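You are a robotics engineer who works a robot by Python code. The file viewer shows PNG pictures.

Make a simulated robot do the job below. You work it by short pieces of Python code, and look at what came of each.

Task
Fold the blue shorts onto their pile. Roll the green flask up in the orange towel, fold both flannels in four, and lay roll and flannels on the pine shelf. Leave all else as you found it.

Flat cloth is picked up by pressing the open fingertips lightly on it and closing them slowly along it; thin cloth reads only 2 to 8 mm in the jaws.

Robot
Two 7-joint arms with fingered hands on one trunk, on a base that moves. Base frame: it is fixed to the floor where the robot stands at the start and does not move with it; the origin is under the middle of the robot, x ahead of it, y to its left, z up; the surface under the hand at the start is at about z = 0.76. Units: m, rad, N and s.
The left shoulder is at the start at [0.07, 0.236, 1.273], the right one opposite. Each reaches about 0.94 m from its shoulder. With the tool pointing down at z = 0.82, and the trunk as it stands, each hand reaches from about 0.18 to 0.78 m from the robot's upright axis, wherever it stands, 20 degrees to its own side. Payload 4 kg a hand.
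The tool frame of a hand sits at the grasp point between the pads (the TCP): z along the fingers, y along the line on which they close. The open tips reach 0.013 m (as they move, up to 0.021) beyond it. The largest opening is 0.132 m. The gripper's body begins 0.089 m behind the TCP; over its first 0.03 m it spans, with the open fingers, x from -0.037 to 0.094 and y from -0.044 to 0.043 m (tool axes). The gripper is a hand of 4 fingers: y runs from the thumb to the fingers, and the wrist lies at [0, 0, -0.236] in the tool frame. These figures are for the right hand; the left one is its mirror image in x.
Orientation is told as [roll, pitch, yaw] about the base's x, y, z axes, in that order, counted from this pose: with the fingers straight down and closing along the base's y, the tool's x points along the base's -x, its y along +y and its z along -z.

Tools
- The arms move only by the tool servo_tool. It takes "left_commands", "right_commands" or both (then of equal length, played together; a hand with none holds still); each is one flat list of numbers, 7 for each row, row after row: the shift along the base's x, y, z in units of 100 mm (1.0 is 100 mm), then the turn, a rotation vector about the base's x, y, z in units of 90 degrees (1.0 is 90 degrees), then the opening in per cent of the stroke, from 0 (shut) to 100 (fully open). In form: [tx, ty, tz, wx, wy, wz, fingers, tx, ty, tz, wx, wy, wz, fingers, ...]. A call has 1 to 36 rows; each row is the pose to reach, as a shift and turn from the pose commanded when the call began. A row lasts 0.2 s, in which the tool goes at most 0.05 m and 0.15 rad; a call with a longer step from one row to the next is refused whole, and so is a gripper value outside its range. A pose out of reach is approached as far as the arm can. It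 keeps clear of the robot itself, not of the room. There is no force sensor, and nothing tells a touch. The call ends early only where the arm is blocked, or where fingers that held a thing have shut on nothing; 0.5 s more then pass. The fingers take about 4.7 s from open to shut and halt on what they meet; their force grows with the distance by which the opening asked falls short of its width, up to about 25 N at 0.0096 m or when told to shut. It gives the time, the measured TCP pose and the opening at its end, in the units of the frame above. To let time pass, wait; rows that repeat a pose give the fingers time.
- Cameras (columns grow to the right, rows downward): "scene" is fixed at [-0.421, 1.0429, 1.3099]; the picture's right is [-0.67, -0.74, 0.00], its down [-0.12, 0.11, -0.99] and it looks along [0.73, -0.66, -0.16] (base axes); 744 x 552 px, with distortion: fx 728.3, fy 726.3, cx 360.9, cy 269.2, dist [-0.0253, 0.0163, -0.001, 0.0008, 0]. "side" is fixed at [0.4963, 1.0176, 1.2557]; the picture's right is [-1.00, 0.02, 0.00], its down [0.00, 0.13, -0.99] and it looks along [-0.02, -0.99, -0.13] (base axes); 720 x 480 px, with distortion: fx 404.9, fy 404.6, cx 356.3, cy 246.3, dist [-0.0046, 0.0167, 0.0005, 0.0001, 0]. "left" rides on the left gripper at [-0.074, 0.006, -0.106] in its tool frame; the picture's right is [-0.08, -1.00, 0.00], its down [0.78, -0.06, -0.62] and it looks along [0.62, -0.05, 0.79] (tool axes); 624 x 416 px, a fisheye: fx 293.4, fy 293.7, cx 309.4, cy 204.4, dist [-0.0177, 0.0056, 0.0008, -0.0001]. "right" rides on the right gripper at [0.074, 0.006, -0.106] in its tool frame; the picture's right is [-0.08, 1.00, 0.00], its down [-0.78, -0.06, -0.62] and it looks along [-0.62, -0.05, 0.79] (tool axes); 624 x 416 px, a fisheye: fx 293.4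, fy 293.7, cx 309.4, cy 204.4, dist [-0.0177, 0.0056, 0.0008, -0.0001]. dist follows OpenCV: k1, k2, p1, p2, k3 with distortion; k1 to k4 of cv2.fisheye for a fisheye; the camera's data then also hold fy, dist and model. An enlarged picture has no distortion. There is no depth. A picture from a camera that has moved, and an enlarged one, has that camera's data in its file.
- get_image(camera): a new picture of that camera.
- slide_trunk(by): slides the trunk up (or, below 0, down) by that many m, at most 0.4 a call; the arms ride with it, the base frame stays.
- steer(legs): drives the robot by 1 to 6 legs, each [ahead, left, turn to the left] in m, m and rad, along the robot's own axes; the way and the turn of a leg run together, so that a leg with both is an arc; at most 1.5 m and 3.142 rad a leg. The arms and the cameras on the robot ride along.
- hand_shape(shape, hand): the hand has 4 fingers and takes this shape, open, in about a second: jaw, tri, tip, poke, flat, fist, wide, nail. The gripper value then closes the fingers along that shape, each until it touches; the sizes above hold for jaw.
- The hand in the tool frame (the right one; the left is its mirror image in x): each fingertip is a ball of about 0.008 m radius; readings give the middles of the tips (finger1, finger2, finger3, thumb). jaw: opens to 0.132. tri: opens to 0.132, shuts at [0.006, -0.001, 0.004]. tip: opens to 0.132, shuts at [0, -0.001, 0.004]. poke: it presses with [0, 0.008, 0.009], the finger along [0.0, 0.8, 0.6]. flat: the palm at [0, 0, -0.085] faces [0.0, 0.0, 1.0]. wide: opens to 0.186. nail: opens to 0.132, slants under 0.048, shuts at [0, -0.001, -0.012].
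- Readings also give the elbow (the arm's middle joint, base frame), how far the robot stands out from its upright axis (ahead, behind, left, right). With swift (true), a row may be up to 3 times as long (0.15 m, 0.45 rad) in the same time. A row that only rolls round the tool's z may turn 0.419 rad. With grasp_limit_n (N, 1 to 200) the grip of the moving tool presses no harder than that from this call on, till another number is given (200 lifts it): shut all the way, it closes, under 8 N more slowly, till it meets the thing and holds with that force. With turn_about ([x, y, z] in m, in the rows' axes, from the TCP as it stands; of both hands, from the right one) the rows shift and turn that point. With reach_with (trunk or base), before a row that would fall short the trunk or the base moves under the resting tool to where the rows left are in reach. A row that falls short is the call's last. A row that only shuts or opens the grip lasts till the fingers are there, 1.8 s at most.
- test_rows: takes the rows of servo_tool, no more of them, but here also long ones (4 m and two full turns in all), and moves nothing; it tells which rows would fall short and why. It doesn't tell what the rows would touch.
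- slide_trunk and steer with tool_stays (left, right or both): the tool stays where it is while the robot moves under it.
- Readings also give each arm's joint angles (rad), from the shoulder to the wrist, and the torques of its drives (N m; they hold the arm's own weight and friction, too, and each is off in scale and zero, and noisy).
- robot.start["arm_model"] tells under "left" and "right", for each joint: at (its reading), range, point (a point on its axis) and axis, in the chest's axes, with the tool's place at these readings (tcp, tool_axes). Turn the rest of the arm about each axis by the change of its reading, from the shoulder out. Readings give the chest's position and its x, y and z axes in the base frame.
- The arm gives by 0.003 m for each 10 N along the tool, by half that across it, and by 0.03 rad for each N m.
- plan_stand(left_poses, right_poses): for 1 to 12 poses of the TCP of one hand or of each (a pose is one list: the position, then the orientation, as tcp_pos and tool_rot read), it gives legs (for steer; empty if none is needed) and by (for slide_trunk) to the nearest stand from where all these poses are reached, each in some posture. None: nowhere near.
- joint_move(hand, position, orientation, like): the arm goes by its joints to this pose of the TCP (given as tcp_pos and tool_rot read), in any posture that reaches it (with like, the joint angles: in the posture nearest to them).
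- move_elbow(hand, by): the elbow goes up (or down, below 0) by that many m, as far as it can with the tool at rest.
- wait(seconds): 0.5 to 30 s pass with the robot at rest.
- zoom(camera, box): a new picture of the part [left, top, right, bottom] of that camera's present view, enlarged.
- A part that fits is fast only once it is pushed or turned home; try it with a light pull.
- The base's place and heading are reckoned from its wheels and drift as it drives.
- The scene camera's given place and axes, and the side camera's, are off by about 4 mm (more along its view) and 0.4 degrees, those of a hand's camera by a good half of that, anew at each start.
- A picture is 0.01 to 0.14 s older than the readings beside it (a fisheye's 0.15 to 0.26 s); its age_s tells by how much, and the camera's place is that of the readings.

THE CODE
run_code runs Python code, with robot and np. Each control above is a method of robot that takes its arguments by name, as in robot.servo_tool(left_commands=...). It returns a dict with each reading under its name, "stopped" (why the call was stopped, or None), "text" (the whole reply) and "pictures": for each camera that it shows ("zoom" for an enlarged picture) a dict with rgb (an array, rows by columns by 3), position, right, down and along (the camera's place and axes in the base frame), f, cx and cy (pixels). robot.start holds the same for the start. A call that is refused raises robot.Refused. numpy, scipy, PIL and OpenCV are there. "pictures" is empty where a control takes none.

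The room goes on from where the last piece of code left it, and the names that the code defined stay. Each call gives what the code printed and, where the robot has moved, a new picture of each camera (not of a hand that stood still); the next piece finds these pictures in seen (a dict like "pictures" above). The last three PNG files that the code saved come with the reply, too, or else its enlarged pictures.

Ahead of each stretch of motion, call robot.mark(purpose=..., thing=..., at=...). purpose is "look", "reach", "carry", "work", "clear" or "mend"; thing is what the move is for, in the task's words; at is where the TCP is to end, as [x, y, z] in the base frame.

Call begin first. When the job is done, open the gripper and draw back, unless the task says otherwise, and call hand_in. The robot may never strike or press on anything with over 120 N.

Request:
begin()

```text
The code runs in /workdir/runs/start0.
time: 0.0
left_tcp_pos: [0.2341, 0.2465, 1.2954]
left_tool_rot: [-0.005, 0.0, 0.004]
left_opening: 0.1318
left_shape: jaw
left_fingertips: [[-0.0227, 0.0746, 0.0049], [0.0002, 0.0735, 0.0056], [0.0223, 0.0747, 0.005], [0.0005, -0.0756, 0.0041]]
left_joint angles: [0.368, 2.423, 0.716, 2.4, -1.283, 1.333, -1.895]
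left_joint torques: [1.7, 5.83, 1.26, -5.71, 0.07, 0.0, 0.02]
left_elbow: [-0.0069, 0.449, 1.5379]
right_tcp_pos: [0.3386, 0.0179, 1.4272]
right_tool_rot: [0.002, 0.002, -0.005]
right_opening: 0.132
right_shape: jaw
right_fingertips: [[0.0232, 0.0737, 0.005], [-0.0005, 0.0738, 0.0046], [-0.0229, 0.0741, 0.0053], [0.0003, -0.0752, 0.0039]]
right_joint angles: [2.892, 0.07, -2.332, 1.405, 1.412, 1.799, -2.515]
right_joint torques: [8.71, 6.2, 2.12, -5.42, 0.05, -0.15, -0.04]
right_elbow: [0.177, -0.237, 1.6051]
trunk travel left (down, up): [-0.752, 0.188]
robot x, y, heading: [0.002, 0.0011, 0.001]
stands out: [0.44, 0.29, 0.53, 0.31]
chest position: [0.0018, 0.0011, 1.2727]
chest axes: [[1.0, 0.0001, -0.0015], [-0.0001, 1.0, -0.0011], [0.0015, 0.0011, 1.0]]
at 0 s; pictures: scene, right, left, side
```

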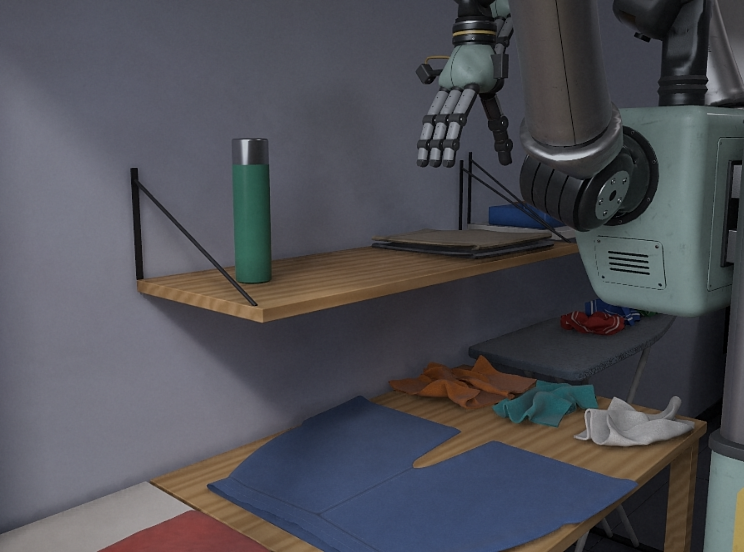

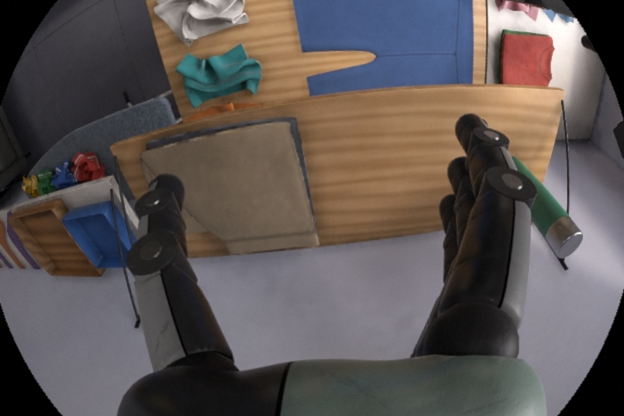

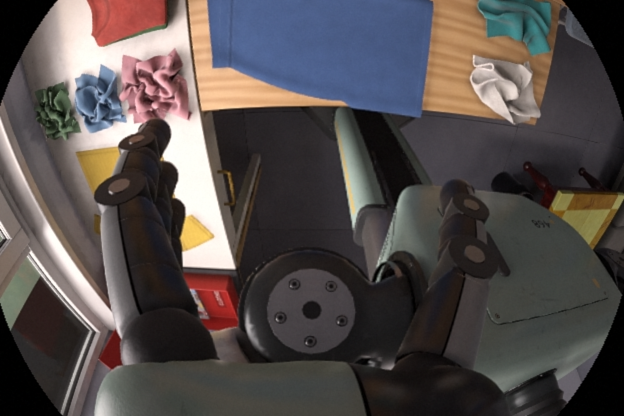

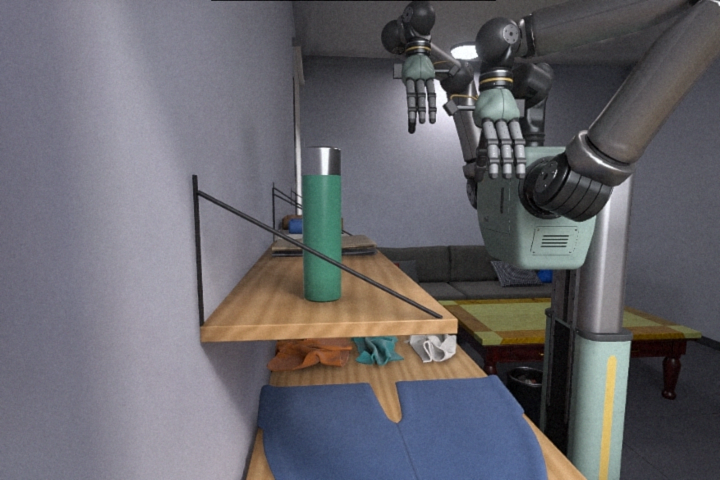

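```python
import cv2, json
from PIL import Image
print(robot.start.keys())
for k,v in robot.start['pictures'].items():
    print(k,{a:(b if a!='rgb' else b.shape) for a,b in v.items()})
print(robot.start['arm_model'])
P0=robot.start['pictures']
for k in ['right','left']:
    Image.fromarray(P0[k]['rgb']).resize((1872,1248),Image.LANCZOS).save(f'{k}0.png')
```

```text
dict_keys(['stopped', 'text', 'time', 'left_tcp_pos', 'left_tool_rot', 'left_opening', 'left_shape', 'left_fingertips', 'left_joint angles', 'left_joint torques', 'left_elbow', 'right_tcp_pos', 'right_tool_rot', 'right_opening', 'right_shape', 'right_fingertips', 'right_joint angles', 'right_joint torques', 'right_elbow', 'trunk travel left (down, up)', 'robot x, y, heading', 'stands out', 'chest position', 'chest axes', 'pictures', 'arm_model'])
scene {'position': array([-0.421 ,  1.0429,  1.3099]), 'right': array([-0.672 , -0.7406,  0.    ]), 'down': array([-0.1197,  0.1086, -0.9869]), 'along': array([ 0.7309, -0.6631, -0.1616]), 'f': 728.3, 'cx': 360.9, 'cy': 269.2, 'fy': 726.3, 'dist': array([-0.0253,  0.0163, -0.001 ,  0.0008,  0.    ]), 'model': 'radial', 'age_s': 0.095, 'rgb': (552, 744, 3)}
right {'position': array([0.2644, 0.0242, 1.5326]), 'right': array([0.082 , 0.9966, 0.0033]), 'down': array([ 0.786 , -0.0668,  0.6145]), 'along': array([ 0.6127, -0.0478, -0.7888]), 'f': 293.4, 'cx': 309.4, 'cy': 204.4, 'fy': 293.7, 'dist': array([-0.0177,  0.0056,  0.0008, -0.0001]), 'model': 'fisheye', 'age_s': 0.179, 'rgb': (416, 624, 3)}
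left {'position': array([0.3074, 0.2532, 1.4005]), 'right': array([ 0.0817, -0.9967,  0.0048]), 'down': array([-0.7834, -0.0613,  0.6185]), 'along': array([-0.6162, -0.0543, -0.7858]), 'f': 293.4, 'cx': 309.4, 'cy': 204.4, 'fy': 293.7, 'dist': array([-0.0177,  0.0056,  0.0008, -0.0001]), 'model': 'fisheye', 'age_s': 0.241, 'rgb': (416, 624, 3)}
side {'position': array([0.4963, 1.0176, 1.2557]), 'right': array([-0.9998,  0.0181,  0.    ]), 'down': array([ 0.0023,  0.1255, -0.9921]), 'along': array([-0.018 , -0.9919, -0.1255]), 'f': 404.9, 'cx': 356.3, 'cy': 246.3, 'fy': 404.6, 'dist': array([-0.0046,  0.0167,  0.0005,  0.0001,  0.    ]), 'model': 'radial', 'age_s': 0.09, 'rgb': (480, 720, 3)}
{'left': {'at': [0.36879, 2.42269, 0.71541, 2.4007, -1.28334, 1.33396, -1.89525], 'range': [[-1.15192, 2.96706], [-0.40143, 2.56563], [-2.56563, 2.56563], [0.03491, 2.51327], [-1.46608, 1.46608], [-2.00713, 2.00713], [-3.00197, 3.00197]], 'point': [[0.0681, 0.1609, 0.0005], [0.0681, 0.2342, 0.0006], [0.0397, 0.3027, 0.0738], [-0.0093, 0.4472, 0.2657], [0.1574, 0.2202, 0.2788], [0.2296, 0.2447, 0.2605], [0.2297, 0.2445, 0.2055]], 'axis': [[0.0, -1.0, -0.0011], [0.9322, -0.0004, 0.3619], [0.2724, -0.6579, -0.7022], [0.7914, 0.5682, -0.2254], [-0.2199, -0.0793, -0.9723], [-0.3226, 0.9465, -0.0042], [-0.0022, 0.0037, 1.0]], 'slides': [False, False, False, False, False, False, False], 'tcp': [0.2301, 0.2438, 0.0241], 'tool_axes': [[-1.0, -0.004, -0.0022], [-0.004, 1.0, -0.0037], [0.0022, -0.0037, -1.0]]}, 'right': {'at': [2.89131, 0.07016, -2.33159, 1.40586, 1.41127, 1.79978, -2.51415], 'range': [[-1.15192, 2.96706], [-0.40143, 2.56563], [-2.56563, 2.56563], [0.03491, 2.51327], [-1.46608, 1.46608], [-2.00713, 2.00713], [-3.00197, 3.00197]], 'point': [[0.0681, -0.1636, 0.0002], [0.0681, -0.2369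, 0.0001], [0.0937, -0.2443, 0.1009], [0.1748, -0.2389, 0.3322], [0.3783, -0.0484, 0.3741], [0.3337, 0.0136, 0.3921], [0.3338, 0.0139, 0.3371]], 'axis': [[0.0, -1.0, -0.0011], [0.9692, 0.0003, -0.2462], [0.2456, -0.0712, 0.9667], [-0.6901, 0.6876, 0.226], [0.1305, -0.1889, 0.9733], [-0.8125, -0.583, -0.0042], [0.0019, 0.0046, -1.0]], 'slides': [False, False, False, False, False, False, False], 'tcp': [0.3342, 0.0147, 0.1558], 'tool_axes': [[-1.0, 0.005, -0.0019], [0.005, 1.0, 0.0046], [0.0019, 0.0046, -1.0]]}}
at 0 s; pictures: right0.png, left0.png
```

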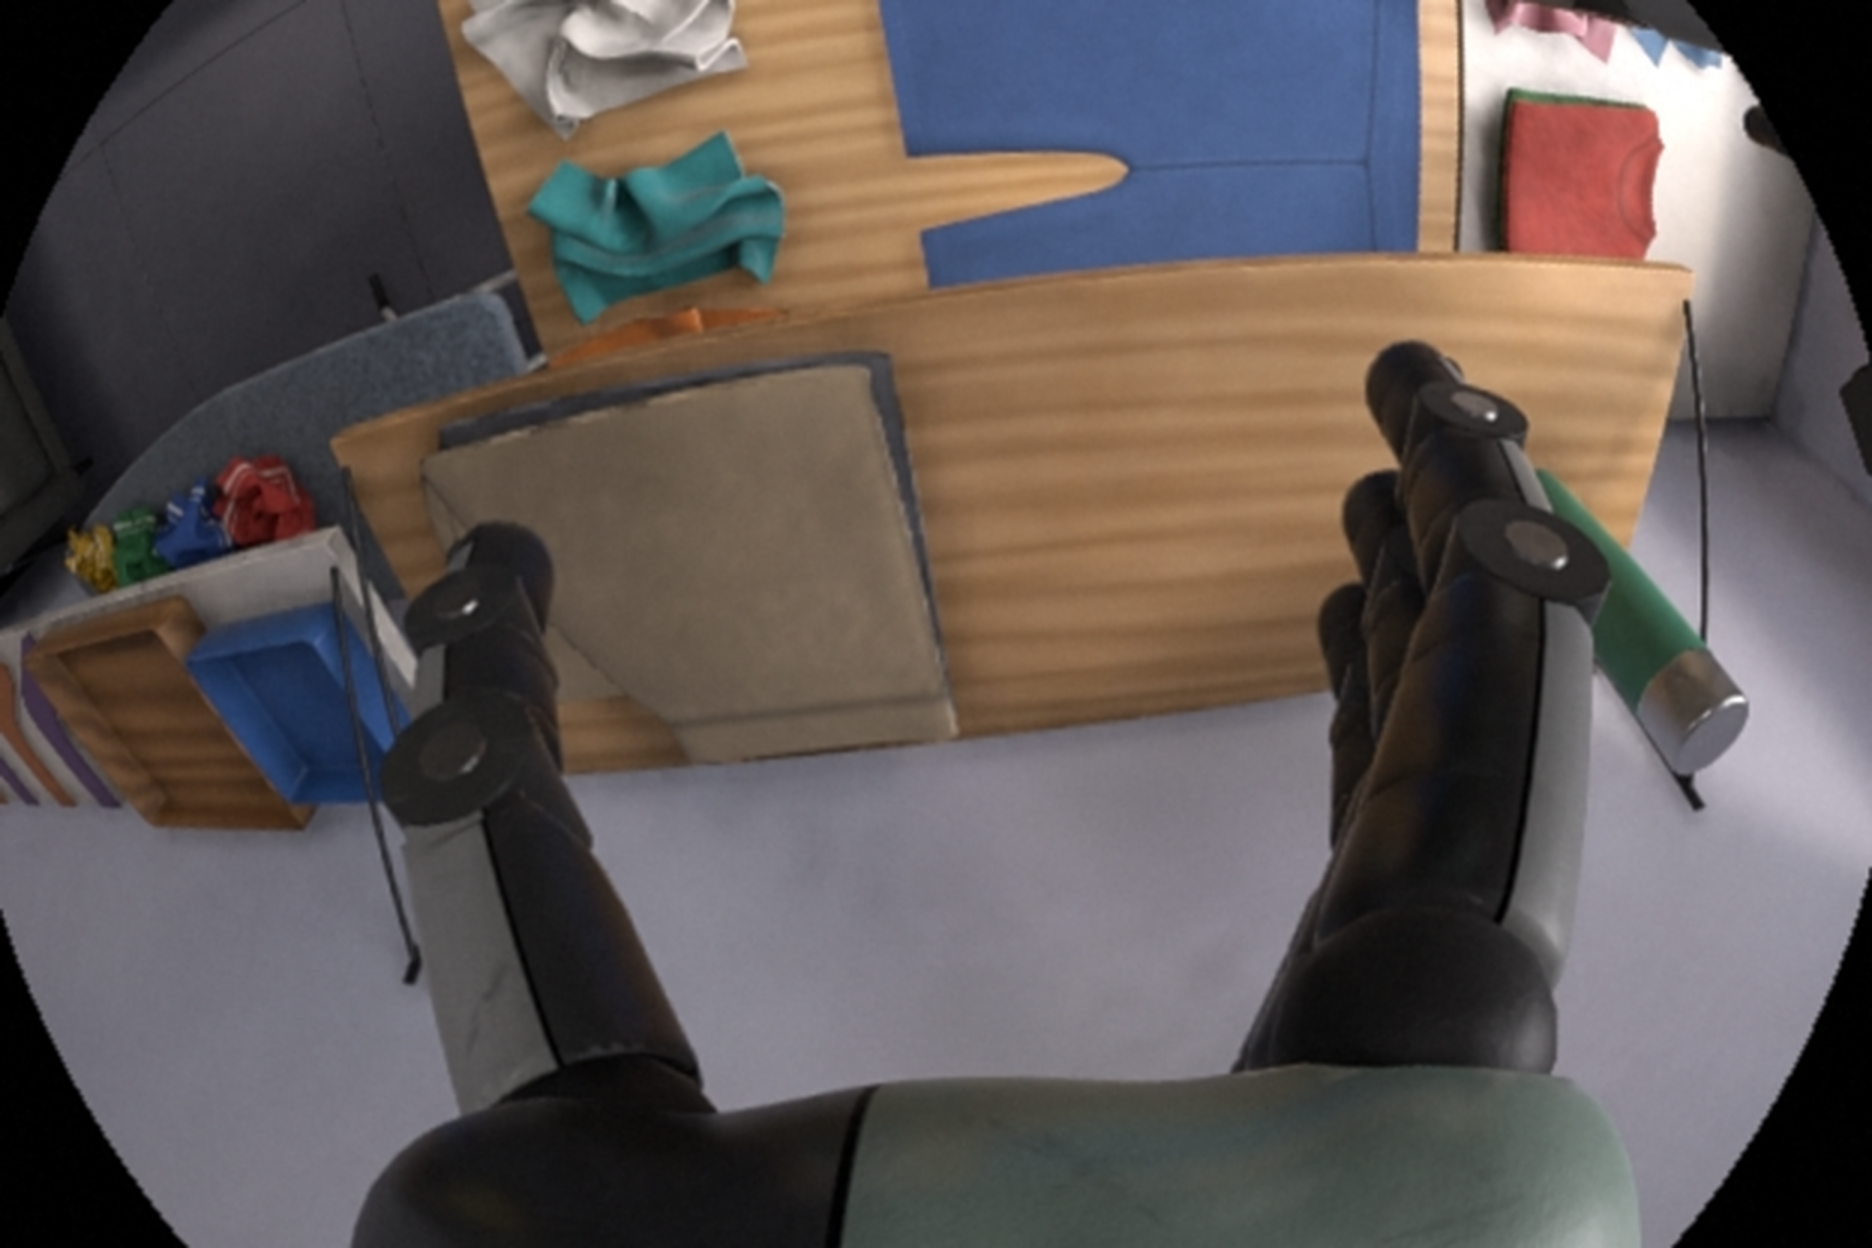

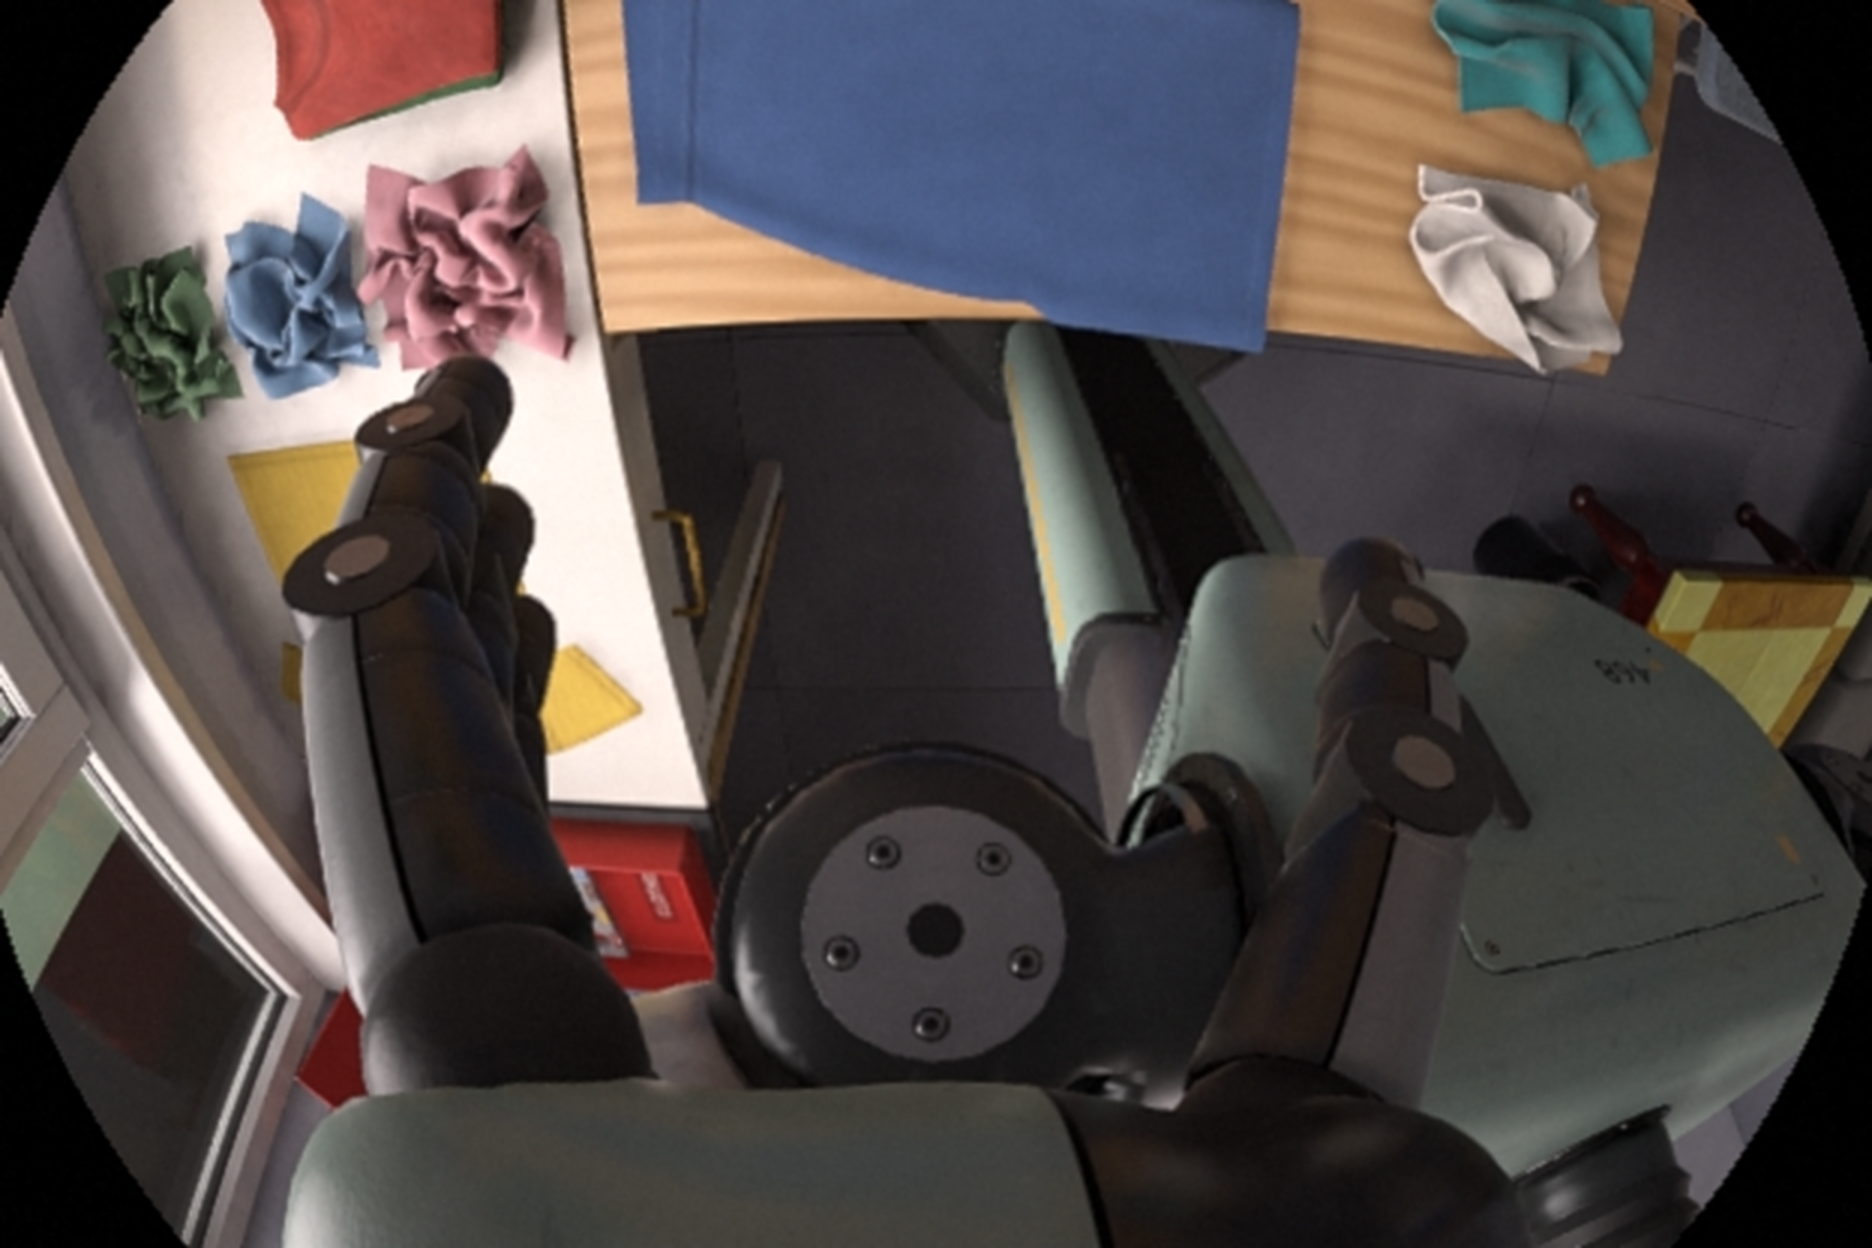

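```python
Z={}
Z['pile']=robot.zoom(camera='scene',box=[360,190,590,290])['pictures']['zoom']
Z['cloths']=robot.zoom(camera='scene',box=[380,330,720,470])['pictures']['zoom']
Z['pile_r']=robot.zoom(camera='right',box=[110,90,340,270])['pictures']['zoom']
for k,v in Z.items():
    print(k,{a:(b if a!='rgb' else b.shape) for a,b in v.items()})
```

```text
pile {'position': array([-0.421 ,  1.0429,  1.3099]), 'right': array([-0.672 , -0.7406,  0.    ]), 'down': array([-0.1197,  0.1086, -0.9869]), 'along': array([ 0.7309, -0.6631, -0.1616]), 'f': 2352.1, 'cx': 2.9, 'cy': 370.1, 'age_s': 0.095, 'rgb': (552, 744, 3)}
cloths {'position': array([-0.421 ,  1.0429,  1.3099]), 'right': array([-0.672 , -0.7406,  0.    ]), 'down': array([-0.1197,  0.1086, -0.9869]), 'along': array([ 0.7309, -0.6631, -0.1616]), 'f': 1584.4, 'cx': -41.7, 'cy': -11.3, 'age_s': 0.095, 'rgb': (552, 744, 3)}
pile_r {'position': array([0.2644, 0.0242, 1.5326]), 'right': array([0.082 , 0.9966, 0.0033]), 'down': array([ 0.786 , -0.0668,  0.6145]), 'along': array([ 0.6127, -0.0478, -0.7888]), 'f': 632.6, 'cx': 553.8, 'cy': 383.9, 'age_s': 0.179, 'rgb': (624, 624, 3)}
at 0 s; pictures: 002_zoom.png, 003_zoom.png, 004_zoom.png
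```

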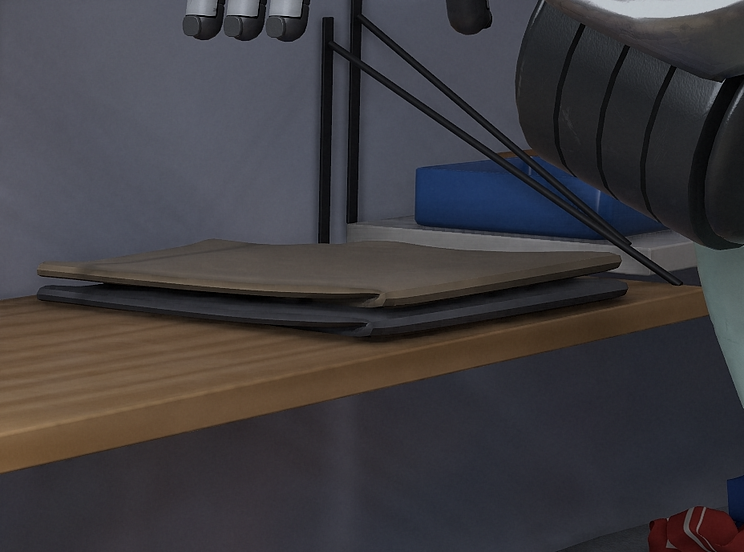

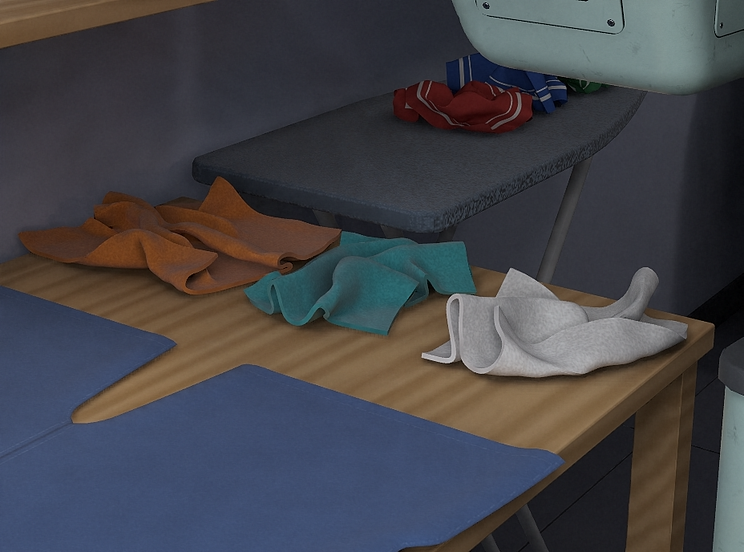

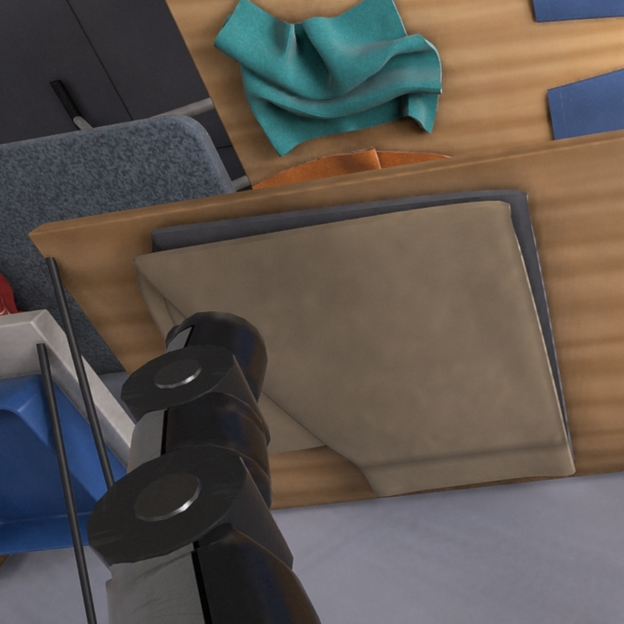

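```python
src = r'''
import numpy as np, cv2
from PIL import Image, ImageDraw
from scipy.spatial.transform import Rotation as Rot
def camR(p): return np.array([p['right'],p['down'],p['along']],float)
def proj(p,X):
    X=np.asarray(X,float); sh=X.shape[:-1]
    c=(X.reshape(-1,3)-p['position'])@camR(p).T
    fx=p['f']; fy=p.get('fy',fx); m=p.get('model')
    if m=='fisheye':
        r=np.hypot(c[:,0],c[:,1]); th=np.arctan2(r,c[:,2]); k=p['dist']
        td=th*(1+k[0]*th**2+k[1]*th**4+k[2]*th**6+k[3]*th**8)
        x=td*c[:,0]/np.maximum(r,1e-9); y=td*c[:,1]/np.maximum(r,1e-9)
    else:
        z=np.where(c[:,2]>1e-3,c[:,2],1e-3)
        x=c[:,0]/z; y=c[:,1]/z
        if m=='radial':
            k1,k2,p1,p2,k3=p['dist']; r2=np.minimum(x*x+y*y,4); g=1+k1*r2+k2*r2**2+k3*r2**3
            x,y=x*g+2*p1*x*y+p2*(r2+2*x*x), y*g+p1*(r2+2*y*y)+2*p2*x*y
    return np.stack([fx*x+p['cx'],fy*y+p['cy']],-1).reshape(sh+(2,))
def ray(p,uv):
    uv=np.asarray(uv,float).reshape(-1,2)
    fx=p['f']; fy=p.get('fy',fx); m=p.get('model')
    x=(uv[:,0]-p['cx'])/fx; y=(uv[:,1]-p['cy'])/fy
    if m=='fisheye':
        td=np.hypot(x,y); th=td.copy(); k=p['dist']
        for _ in range(20): th=td/(1+k[0]*th**2+k[1]*th**4+k[2]*th**6+k[3]*th**8)
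        s=np.sin(th)/np.maximum(td,1e-9); d=np.stack([x*s,y*s,np.cos(th)],-1)
    else:
        if m=='radial':
            K=np.array([[fx,0,p['cx']],[0,fy,p['cy']],[0,0,1]])
            u=cv2.undistortPoints(uv.reshape(-1,1,2),K,np.array(p['dist'])).reshape(-1,2); x,y=u[:,0],u[:,1]
        d=np.stack([x,y,np.ones_like(x)],-1)
    d=d@camR(p); return d/np.linalg.norm(d,axis=1,keepdims=True)
def onz(p,uv,z):
    d=ray(p,uv); t=(z-p['position'][2])/d[:,2]
    o=p['position']+d*t[:,None]; return o[0] if len(o)==1 else o
def tri(*obs):
    A=np.zeros((3,3)); b=np.zeros(3); L=[]
    for p,uv in obs:
        d=ray(p,uv)[0]; M=np.eye(3)-np.outer(d,d); A+=M; b+=M@p['position']; L.append((M,p['position']))
    X=np.linalg.solve(A,b); return X.round(4),[round(float(np.linalg.norm(M@(X-o))),4) for M,o in L]
def ortho(p,z,xr=(0.0,0.9),yr=(-0.6,0.6),s=1000,grid=0.1,gain=1.0):
    # picture: up = +x, left = +y
    H=int(round((xr[1]-xr[0])*s)); W=int(round((yr[1]-yr[0])*s))
    xs=xr[1]-(np.arange(H)+.5)/s; ys=yr[1]-(np.arange(W)+.5)/s
    X=np.stack(np.broadcast_arrays(xs[:,None],ys[None,:],z),-1)
    uv=proj(p,X).astype(np.float32)
    im=cv2.remap(p['rgb'],uv[...,0],uv[...,1],cv2.INTER_CUBIC)
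    im=np.clip(im.astype(float)*gain,0,255).astype(np.uint8)
    if grid:
        ov=im.copy()
        for x in np.arange(np.ceil(xr[0]/grid-1e-6)*grid,xr[1]+1e-6,grid):
            r=int(round((xr[1]-x)*s)); cv2.line(ov,(0,r),(W,r),(255,255,0),1)
        for y in np.arange(np.ceil(yr[0]/grid-1e-6)*grid,yr[1]+1e-6,grid):
            c=int(round((yr[1]-y)*s)); cv2.line(ov,(c,0),(c,H),(255,255,0),1)
        im=cv2.addWeighted(im,0.7,ov,0.3,0)
        for x in np.arange(np.ceil(xr[0]/grid-1e-6)*grid,xr[1]+1e-6,grid):
            r=int(round((xr[1]-x)*s)); cv2.putText(im,'%.2f'%x,(2,r-2),0,0.45,(255,255,0),1,cv2.LINE_AA)
        for y in np.arange(np.ceil(yr[0]/grid-1e-6)*grid,yr[1]+1e-6,grid):
            c=int(round((yr[1]-y)*s)); cv2.putText(im,'%.2f'%y,(c+2,12),0,0.45,(255,255,0),1,cv2.LINE_AA)
    return im
def save(im,n): Image.fromarray(im).save(n+'.png')
def up(p,k=2,gain=1.0):
    im=cv2.resize(p['rgb'],None,fx=k,fy=k,interpolation=cv2.INTER_CUBIC)
    return np.clip(im*float(gain),0,255).astype(np.uint8)
'''
open('h.py','w').write(src); exec(src)
np.set_printoptions(precision=4,suppress=True,linewidth=160)
sc,sd,R0,L0=P0['scene'],P0['side'],P0['right'],P0['left']
print('crotch',tri((sc,(412,466)),(sd,(397,422)),(R0,(376,56.5))))
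print('hem in near',tri((sc,(494,441)),(sd,(397,381)),(R0,(302,52))))
print('hem in far',tri((sc,(460,431)),(sd,(369,383)),(R0,(307,77.5))))
print('hem out near',tri((sc,(639,484)),(sd,(497,376)),(L0,(420.5,117))))
print('table corner near right',tri((sc,(707,422)),(L0,(535,124.5))))
print('shelf front left top',tri((sc,(263,309)),(sd,(457,319)),(R0,(563,89))))
print('shelf back left top',tri((sc,(137,280)),(sd,(201,326))))
print('flask top',tri((sc,(250,139)),(sd,(323,148)),(R0,(571,244))))
save(ortho(R0,0.76,(-0.1,1.0),(-0.7,0.8)),'a'); save(ortho(L0,0.76,(-0.1,1.0),(-0.7,0.8)),'b'); save(ortho(sc,0.76,(-0.1,1.0),(-0.7,0.8),gain=1.5),'c')
```

```text
crotch (array([0.3923, 0.1885, 0.7686]), [0.005, 0.0049, 0.0006])
hem in near (array([ 0.3688, -0.003 ,  0.7694]), [0.0057, 0.0038, 0.003])
hem in far (array([0.4423, 0.0047, 0.7684]), [0.005, 0.0046, 0.0017])
hem out near (array([ 0.0945, -0.0326,  0.7688]), [0.0053, 0.0056, 0.0022])
table corner near right (array([ 0.1455, -0.414 ,  0.7639]), [0.0033, 0.0033])
shelf front left top (array([0.3587, 0.5104, 1.0999]), [0.0037, 0.0042, 0.0018])
shelf back left top (array([0.6771, 0.5358, 1.1001]), [0.003, 0.003])
flask top (array([0.5357, 0.4038, 1.3255]), [0.0022, 0.0013, 0.0017])
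at 0 s; pictures: a.png, b.png, c.png
```

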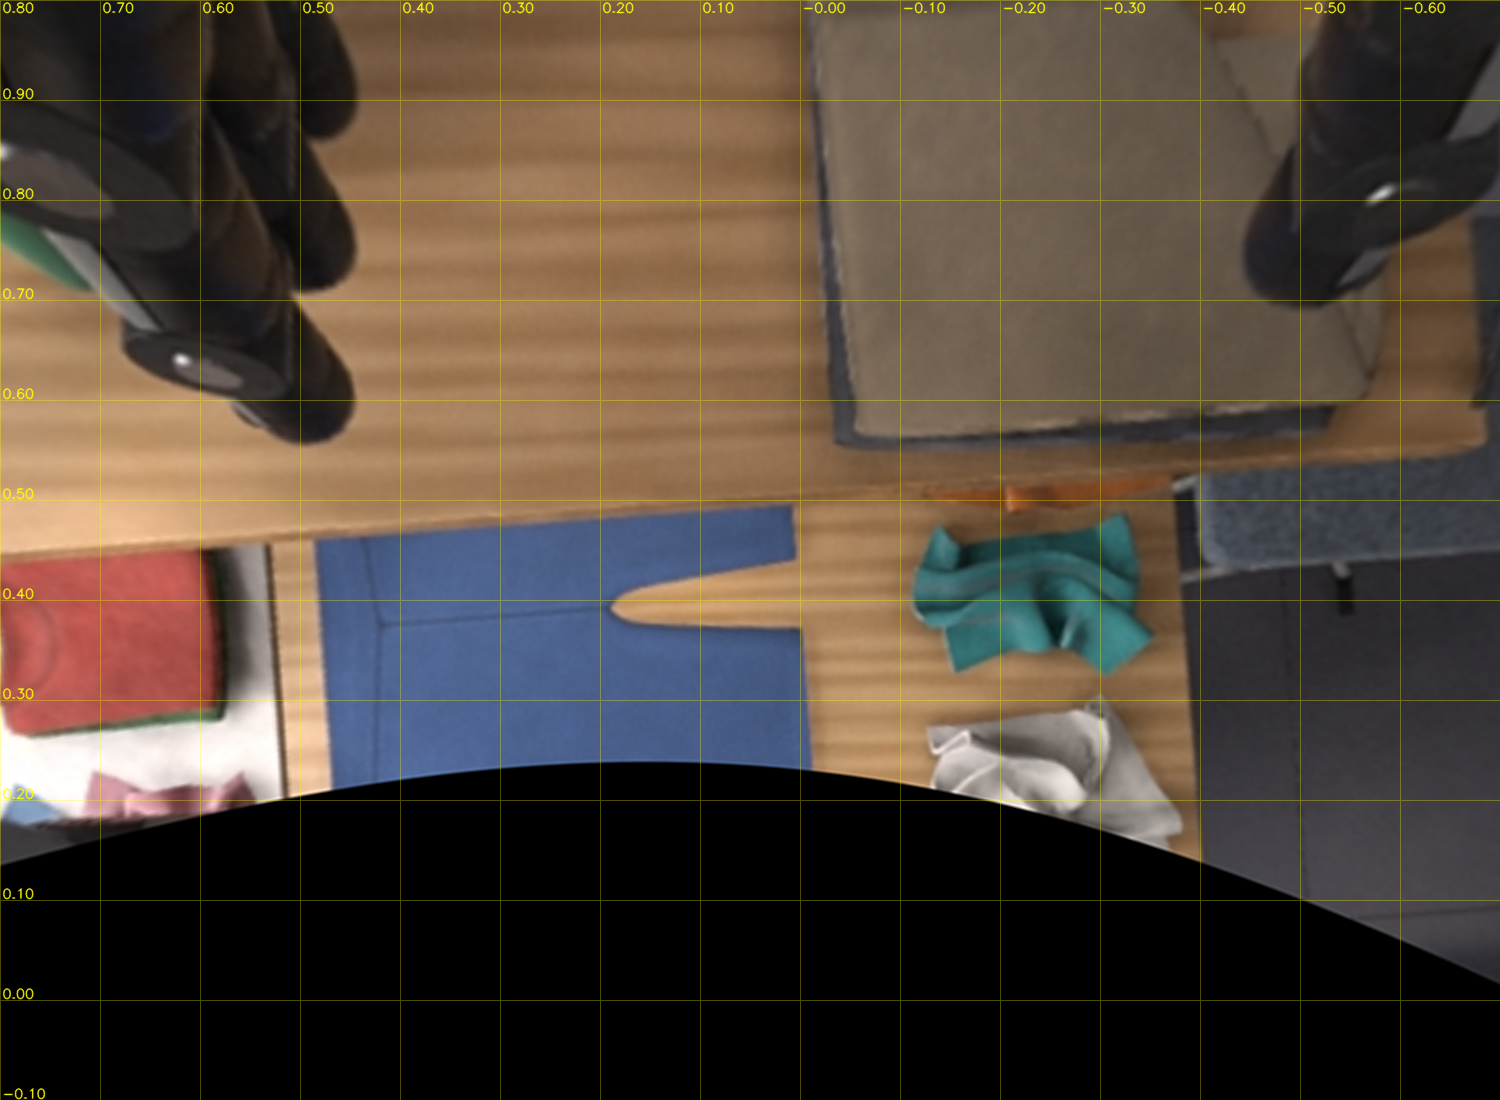

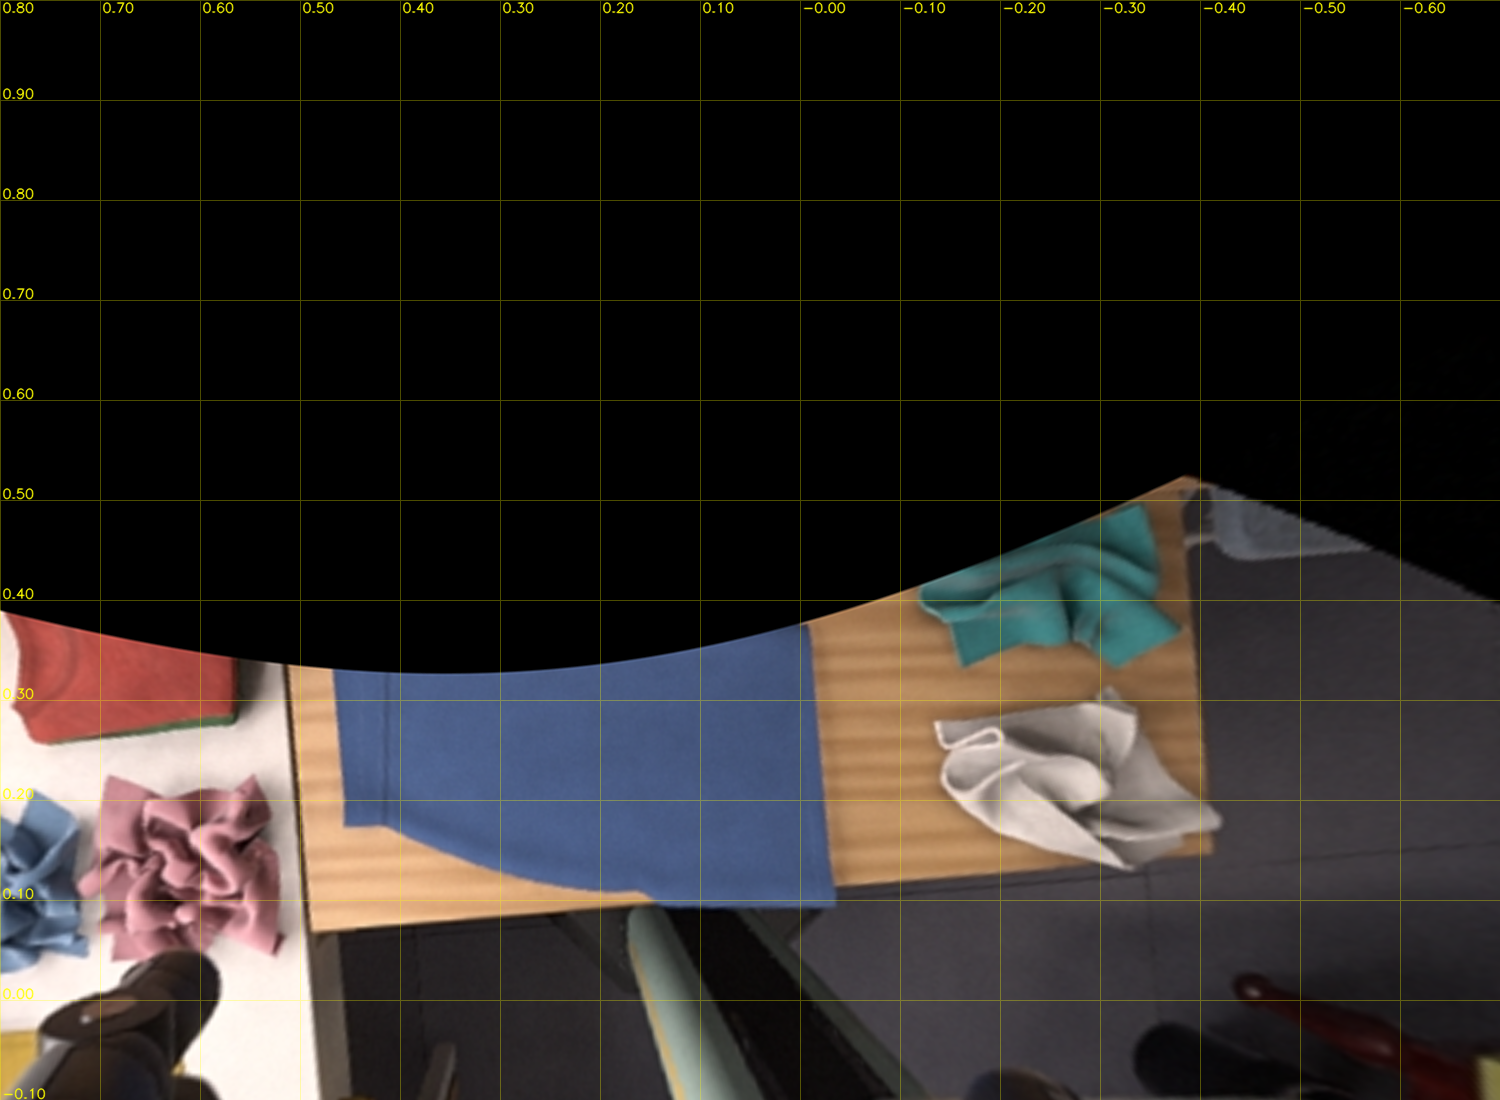

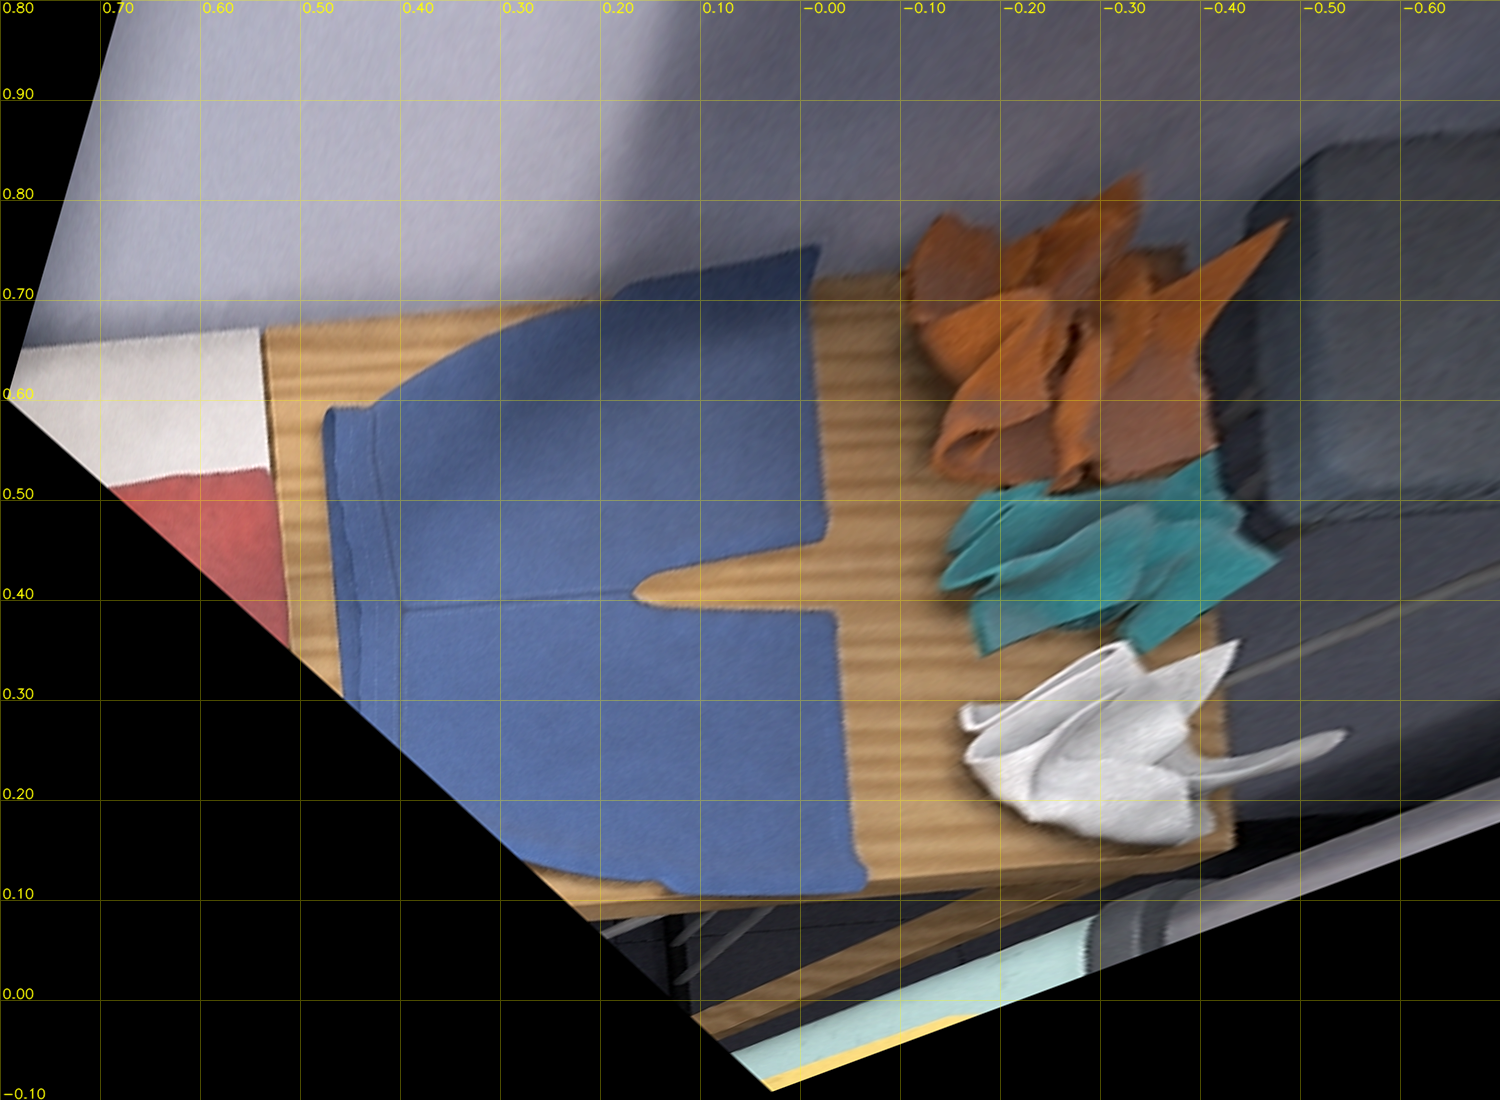

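```python
save(ortho(R0,1.10,(0.25,0.85),(-0.5,0.65),s=1300),'a')
save(ortho(R0,1.135,(0.3,0.85),(-0.45,0.1),s=1600,grid=0.05),'b')
save(np.vstack([up(sd,2,1.3)]),'c')
```

```text
at 0 s; pictures: a.png, b.png, c.png
```

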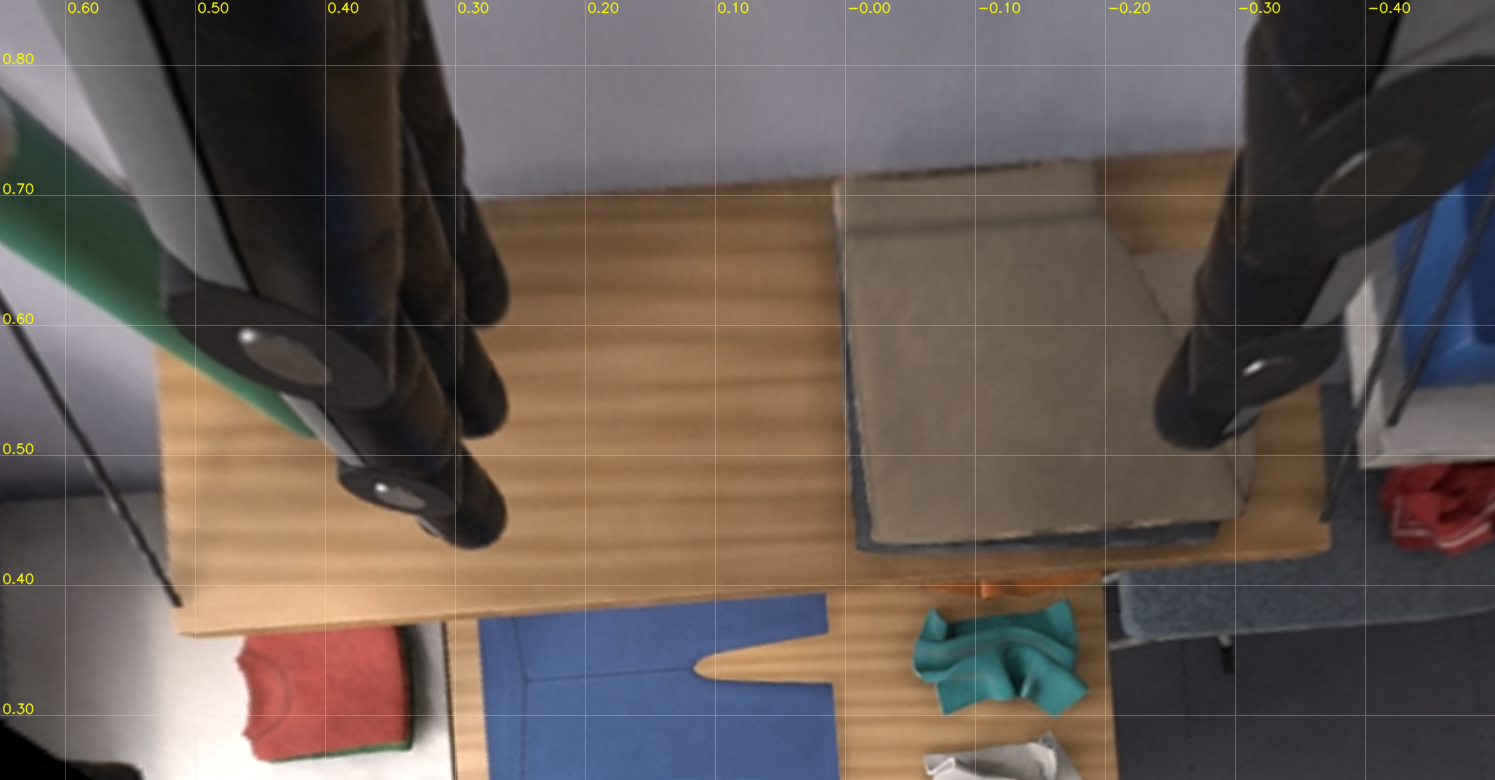

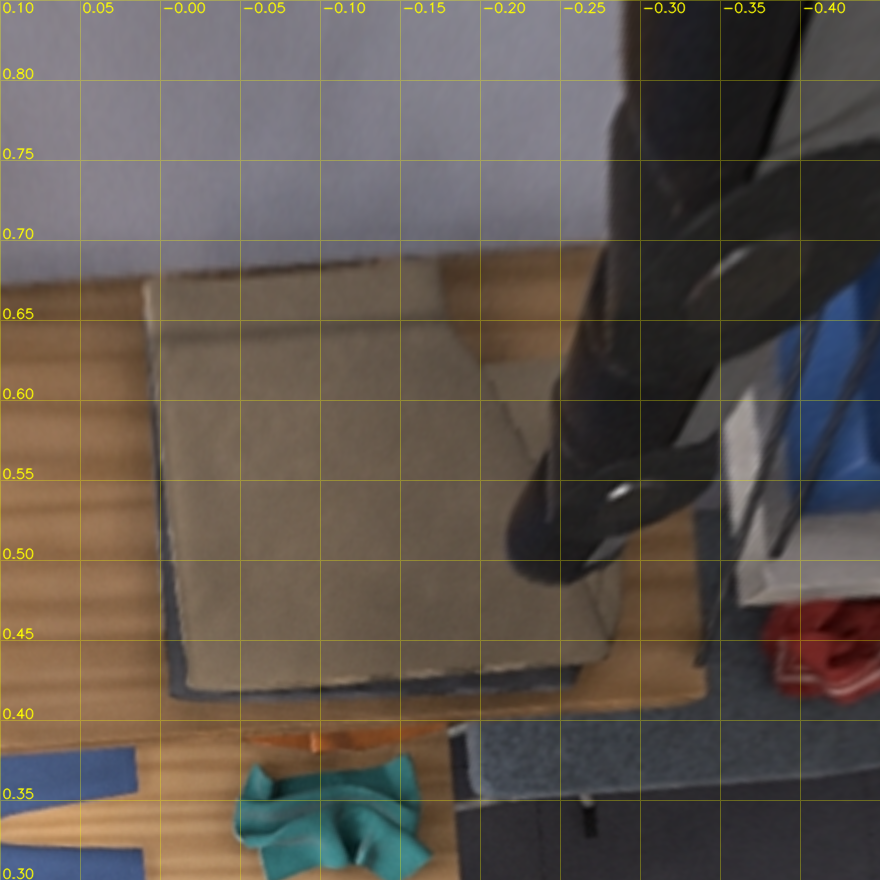

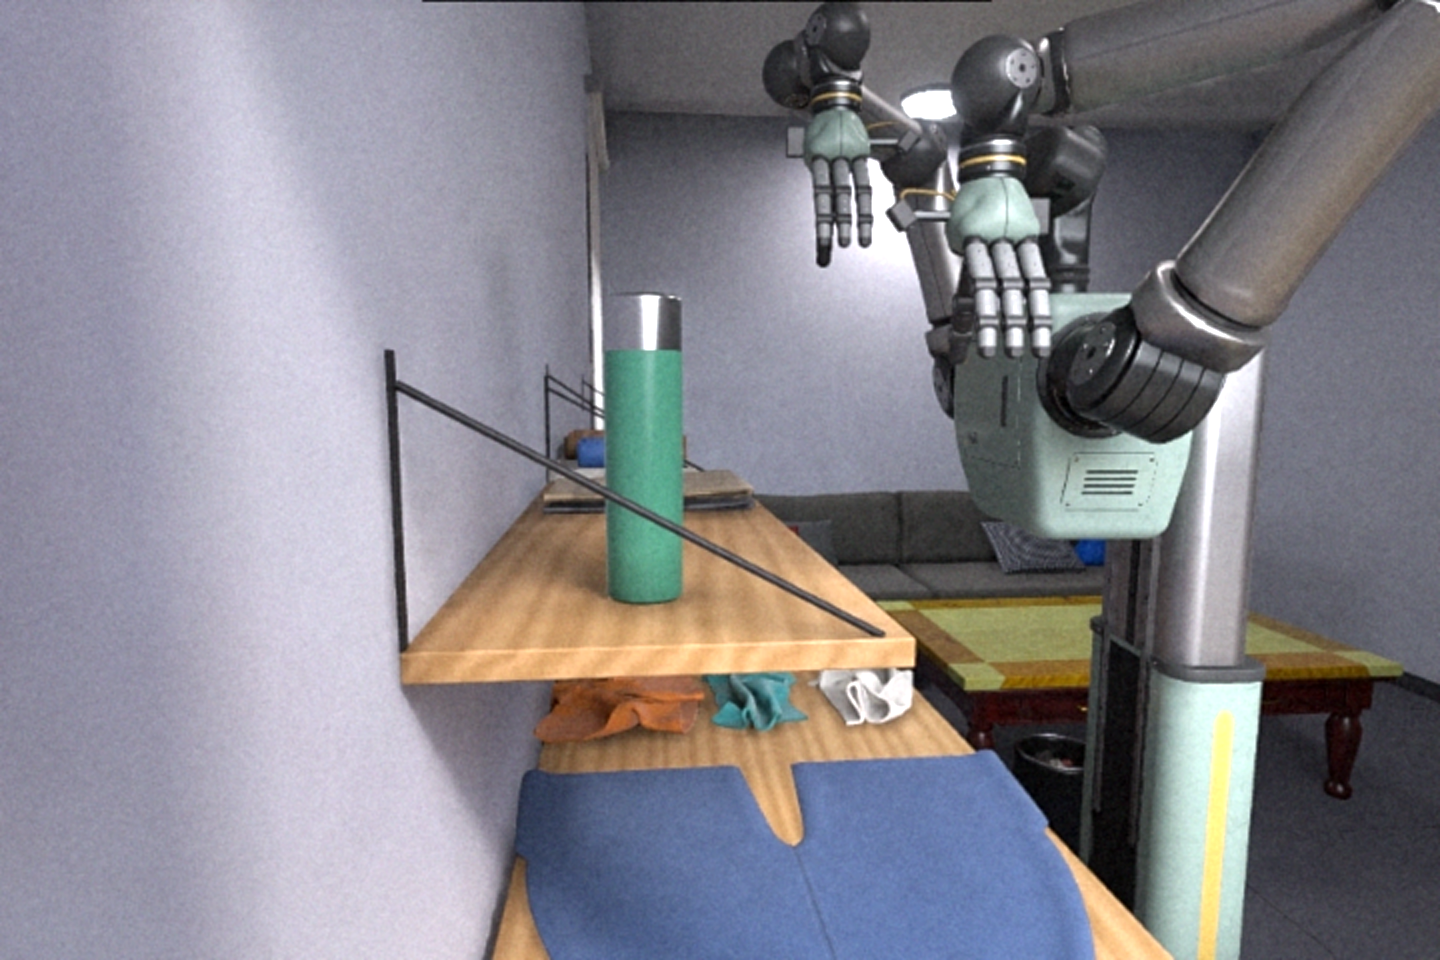

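```python
Z['a']=robot.zoom(camera='side',box=[255,310,465,400])['pictures']['zoom']
Z['b']=robot.zoom(camera='scene',box=[190,420,400,552])['pictures']['zoom']
Z['c']=robot.zoom(camera='scene',box=[380,340,550,425])['pictures']['zoom']
```

```text
at 0 s; pictures: 005_zoom.png, 006_zoom.png, 007_zoom.png
```

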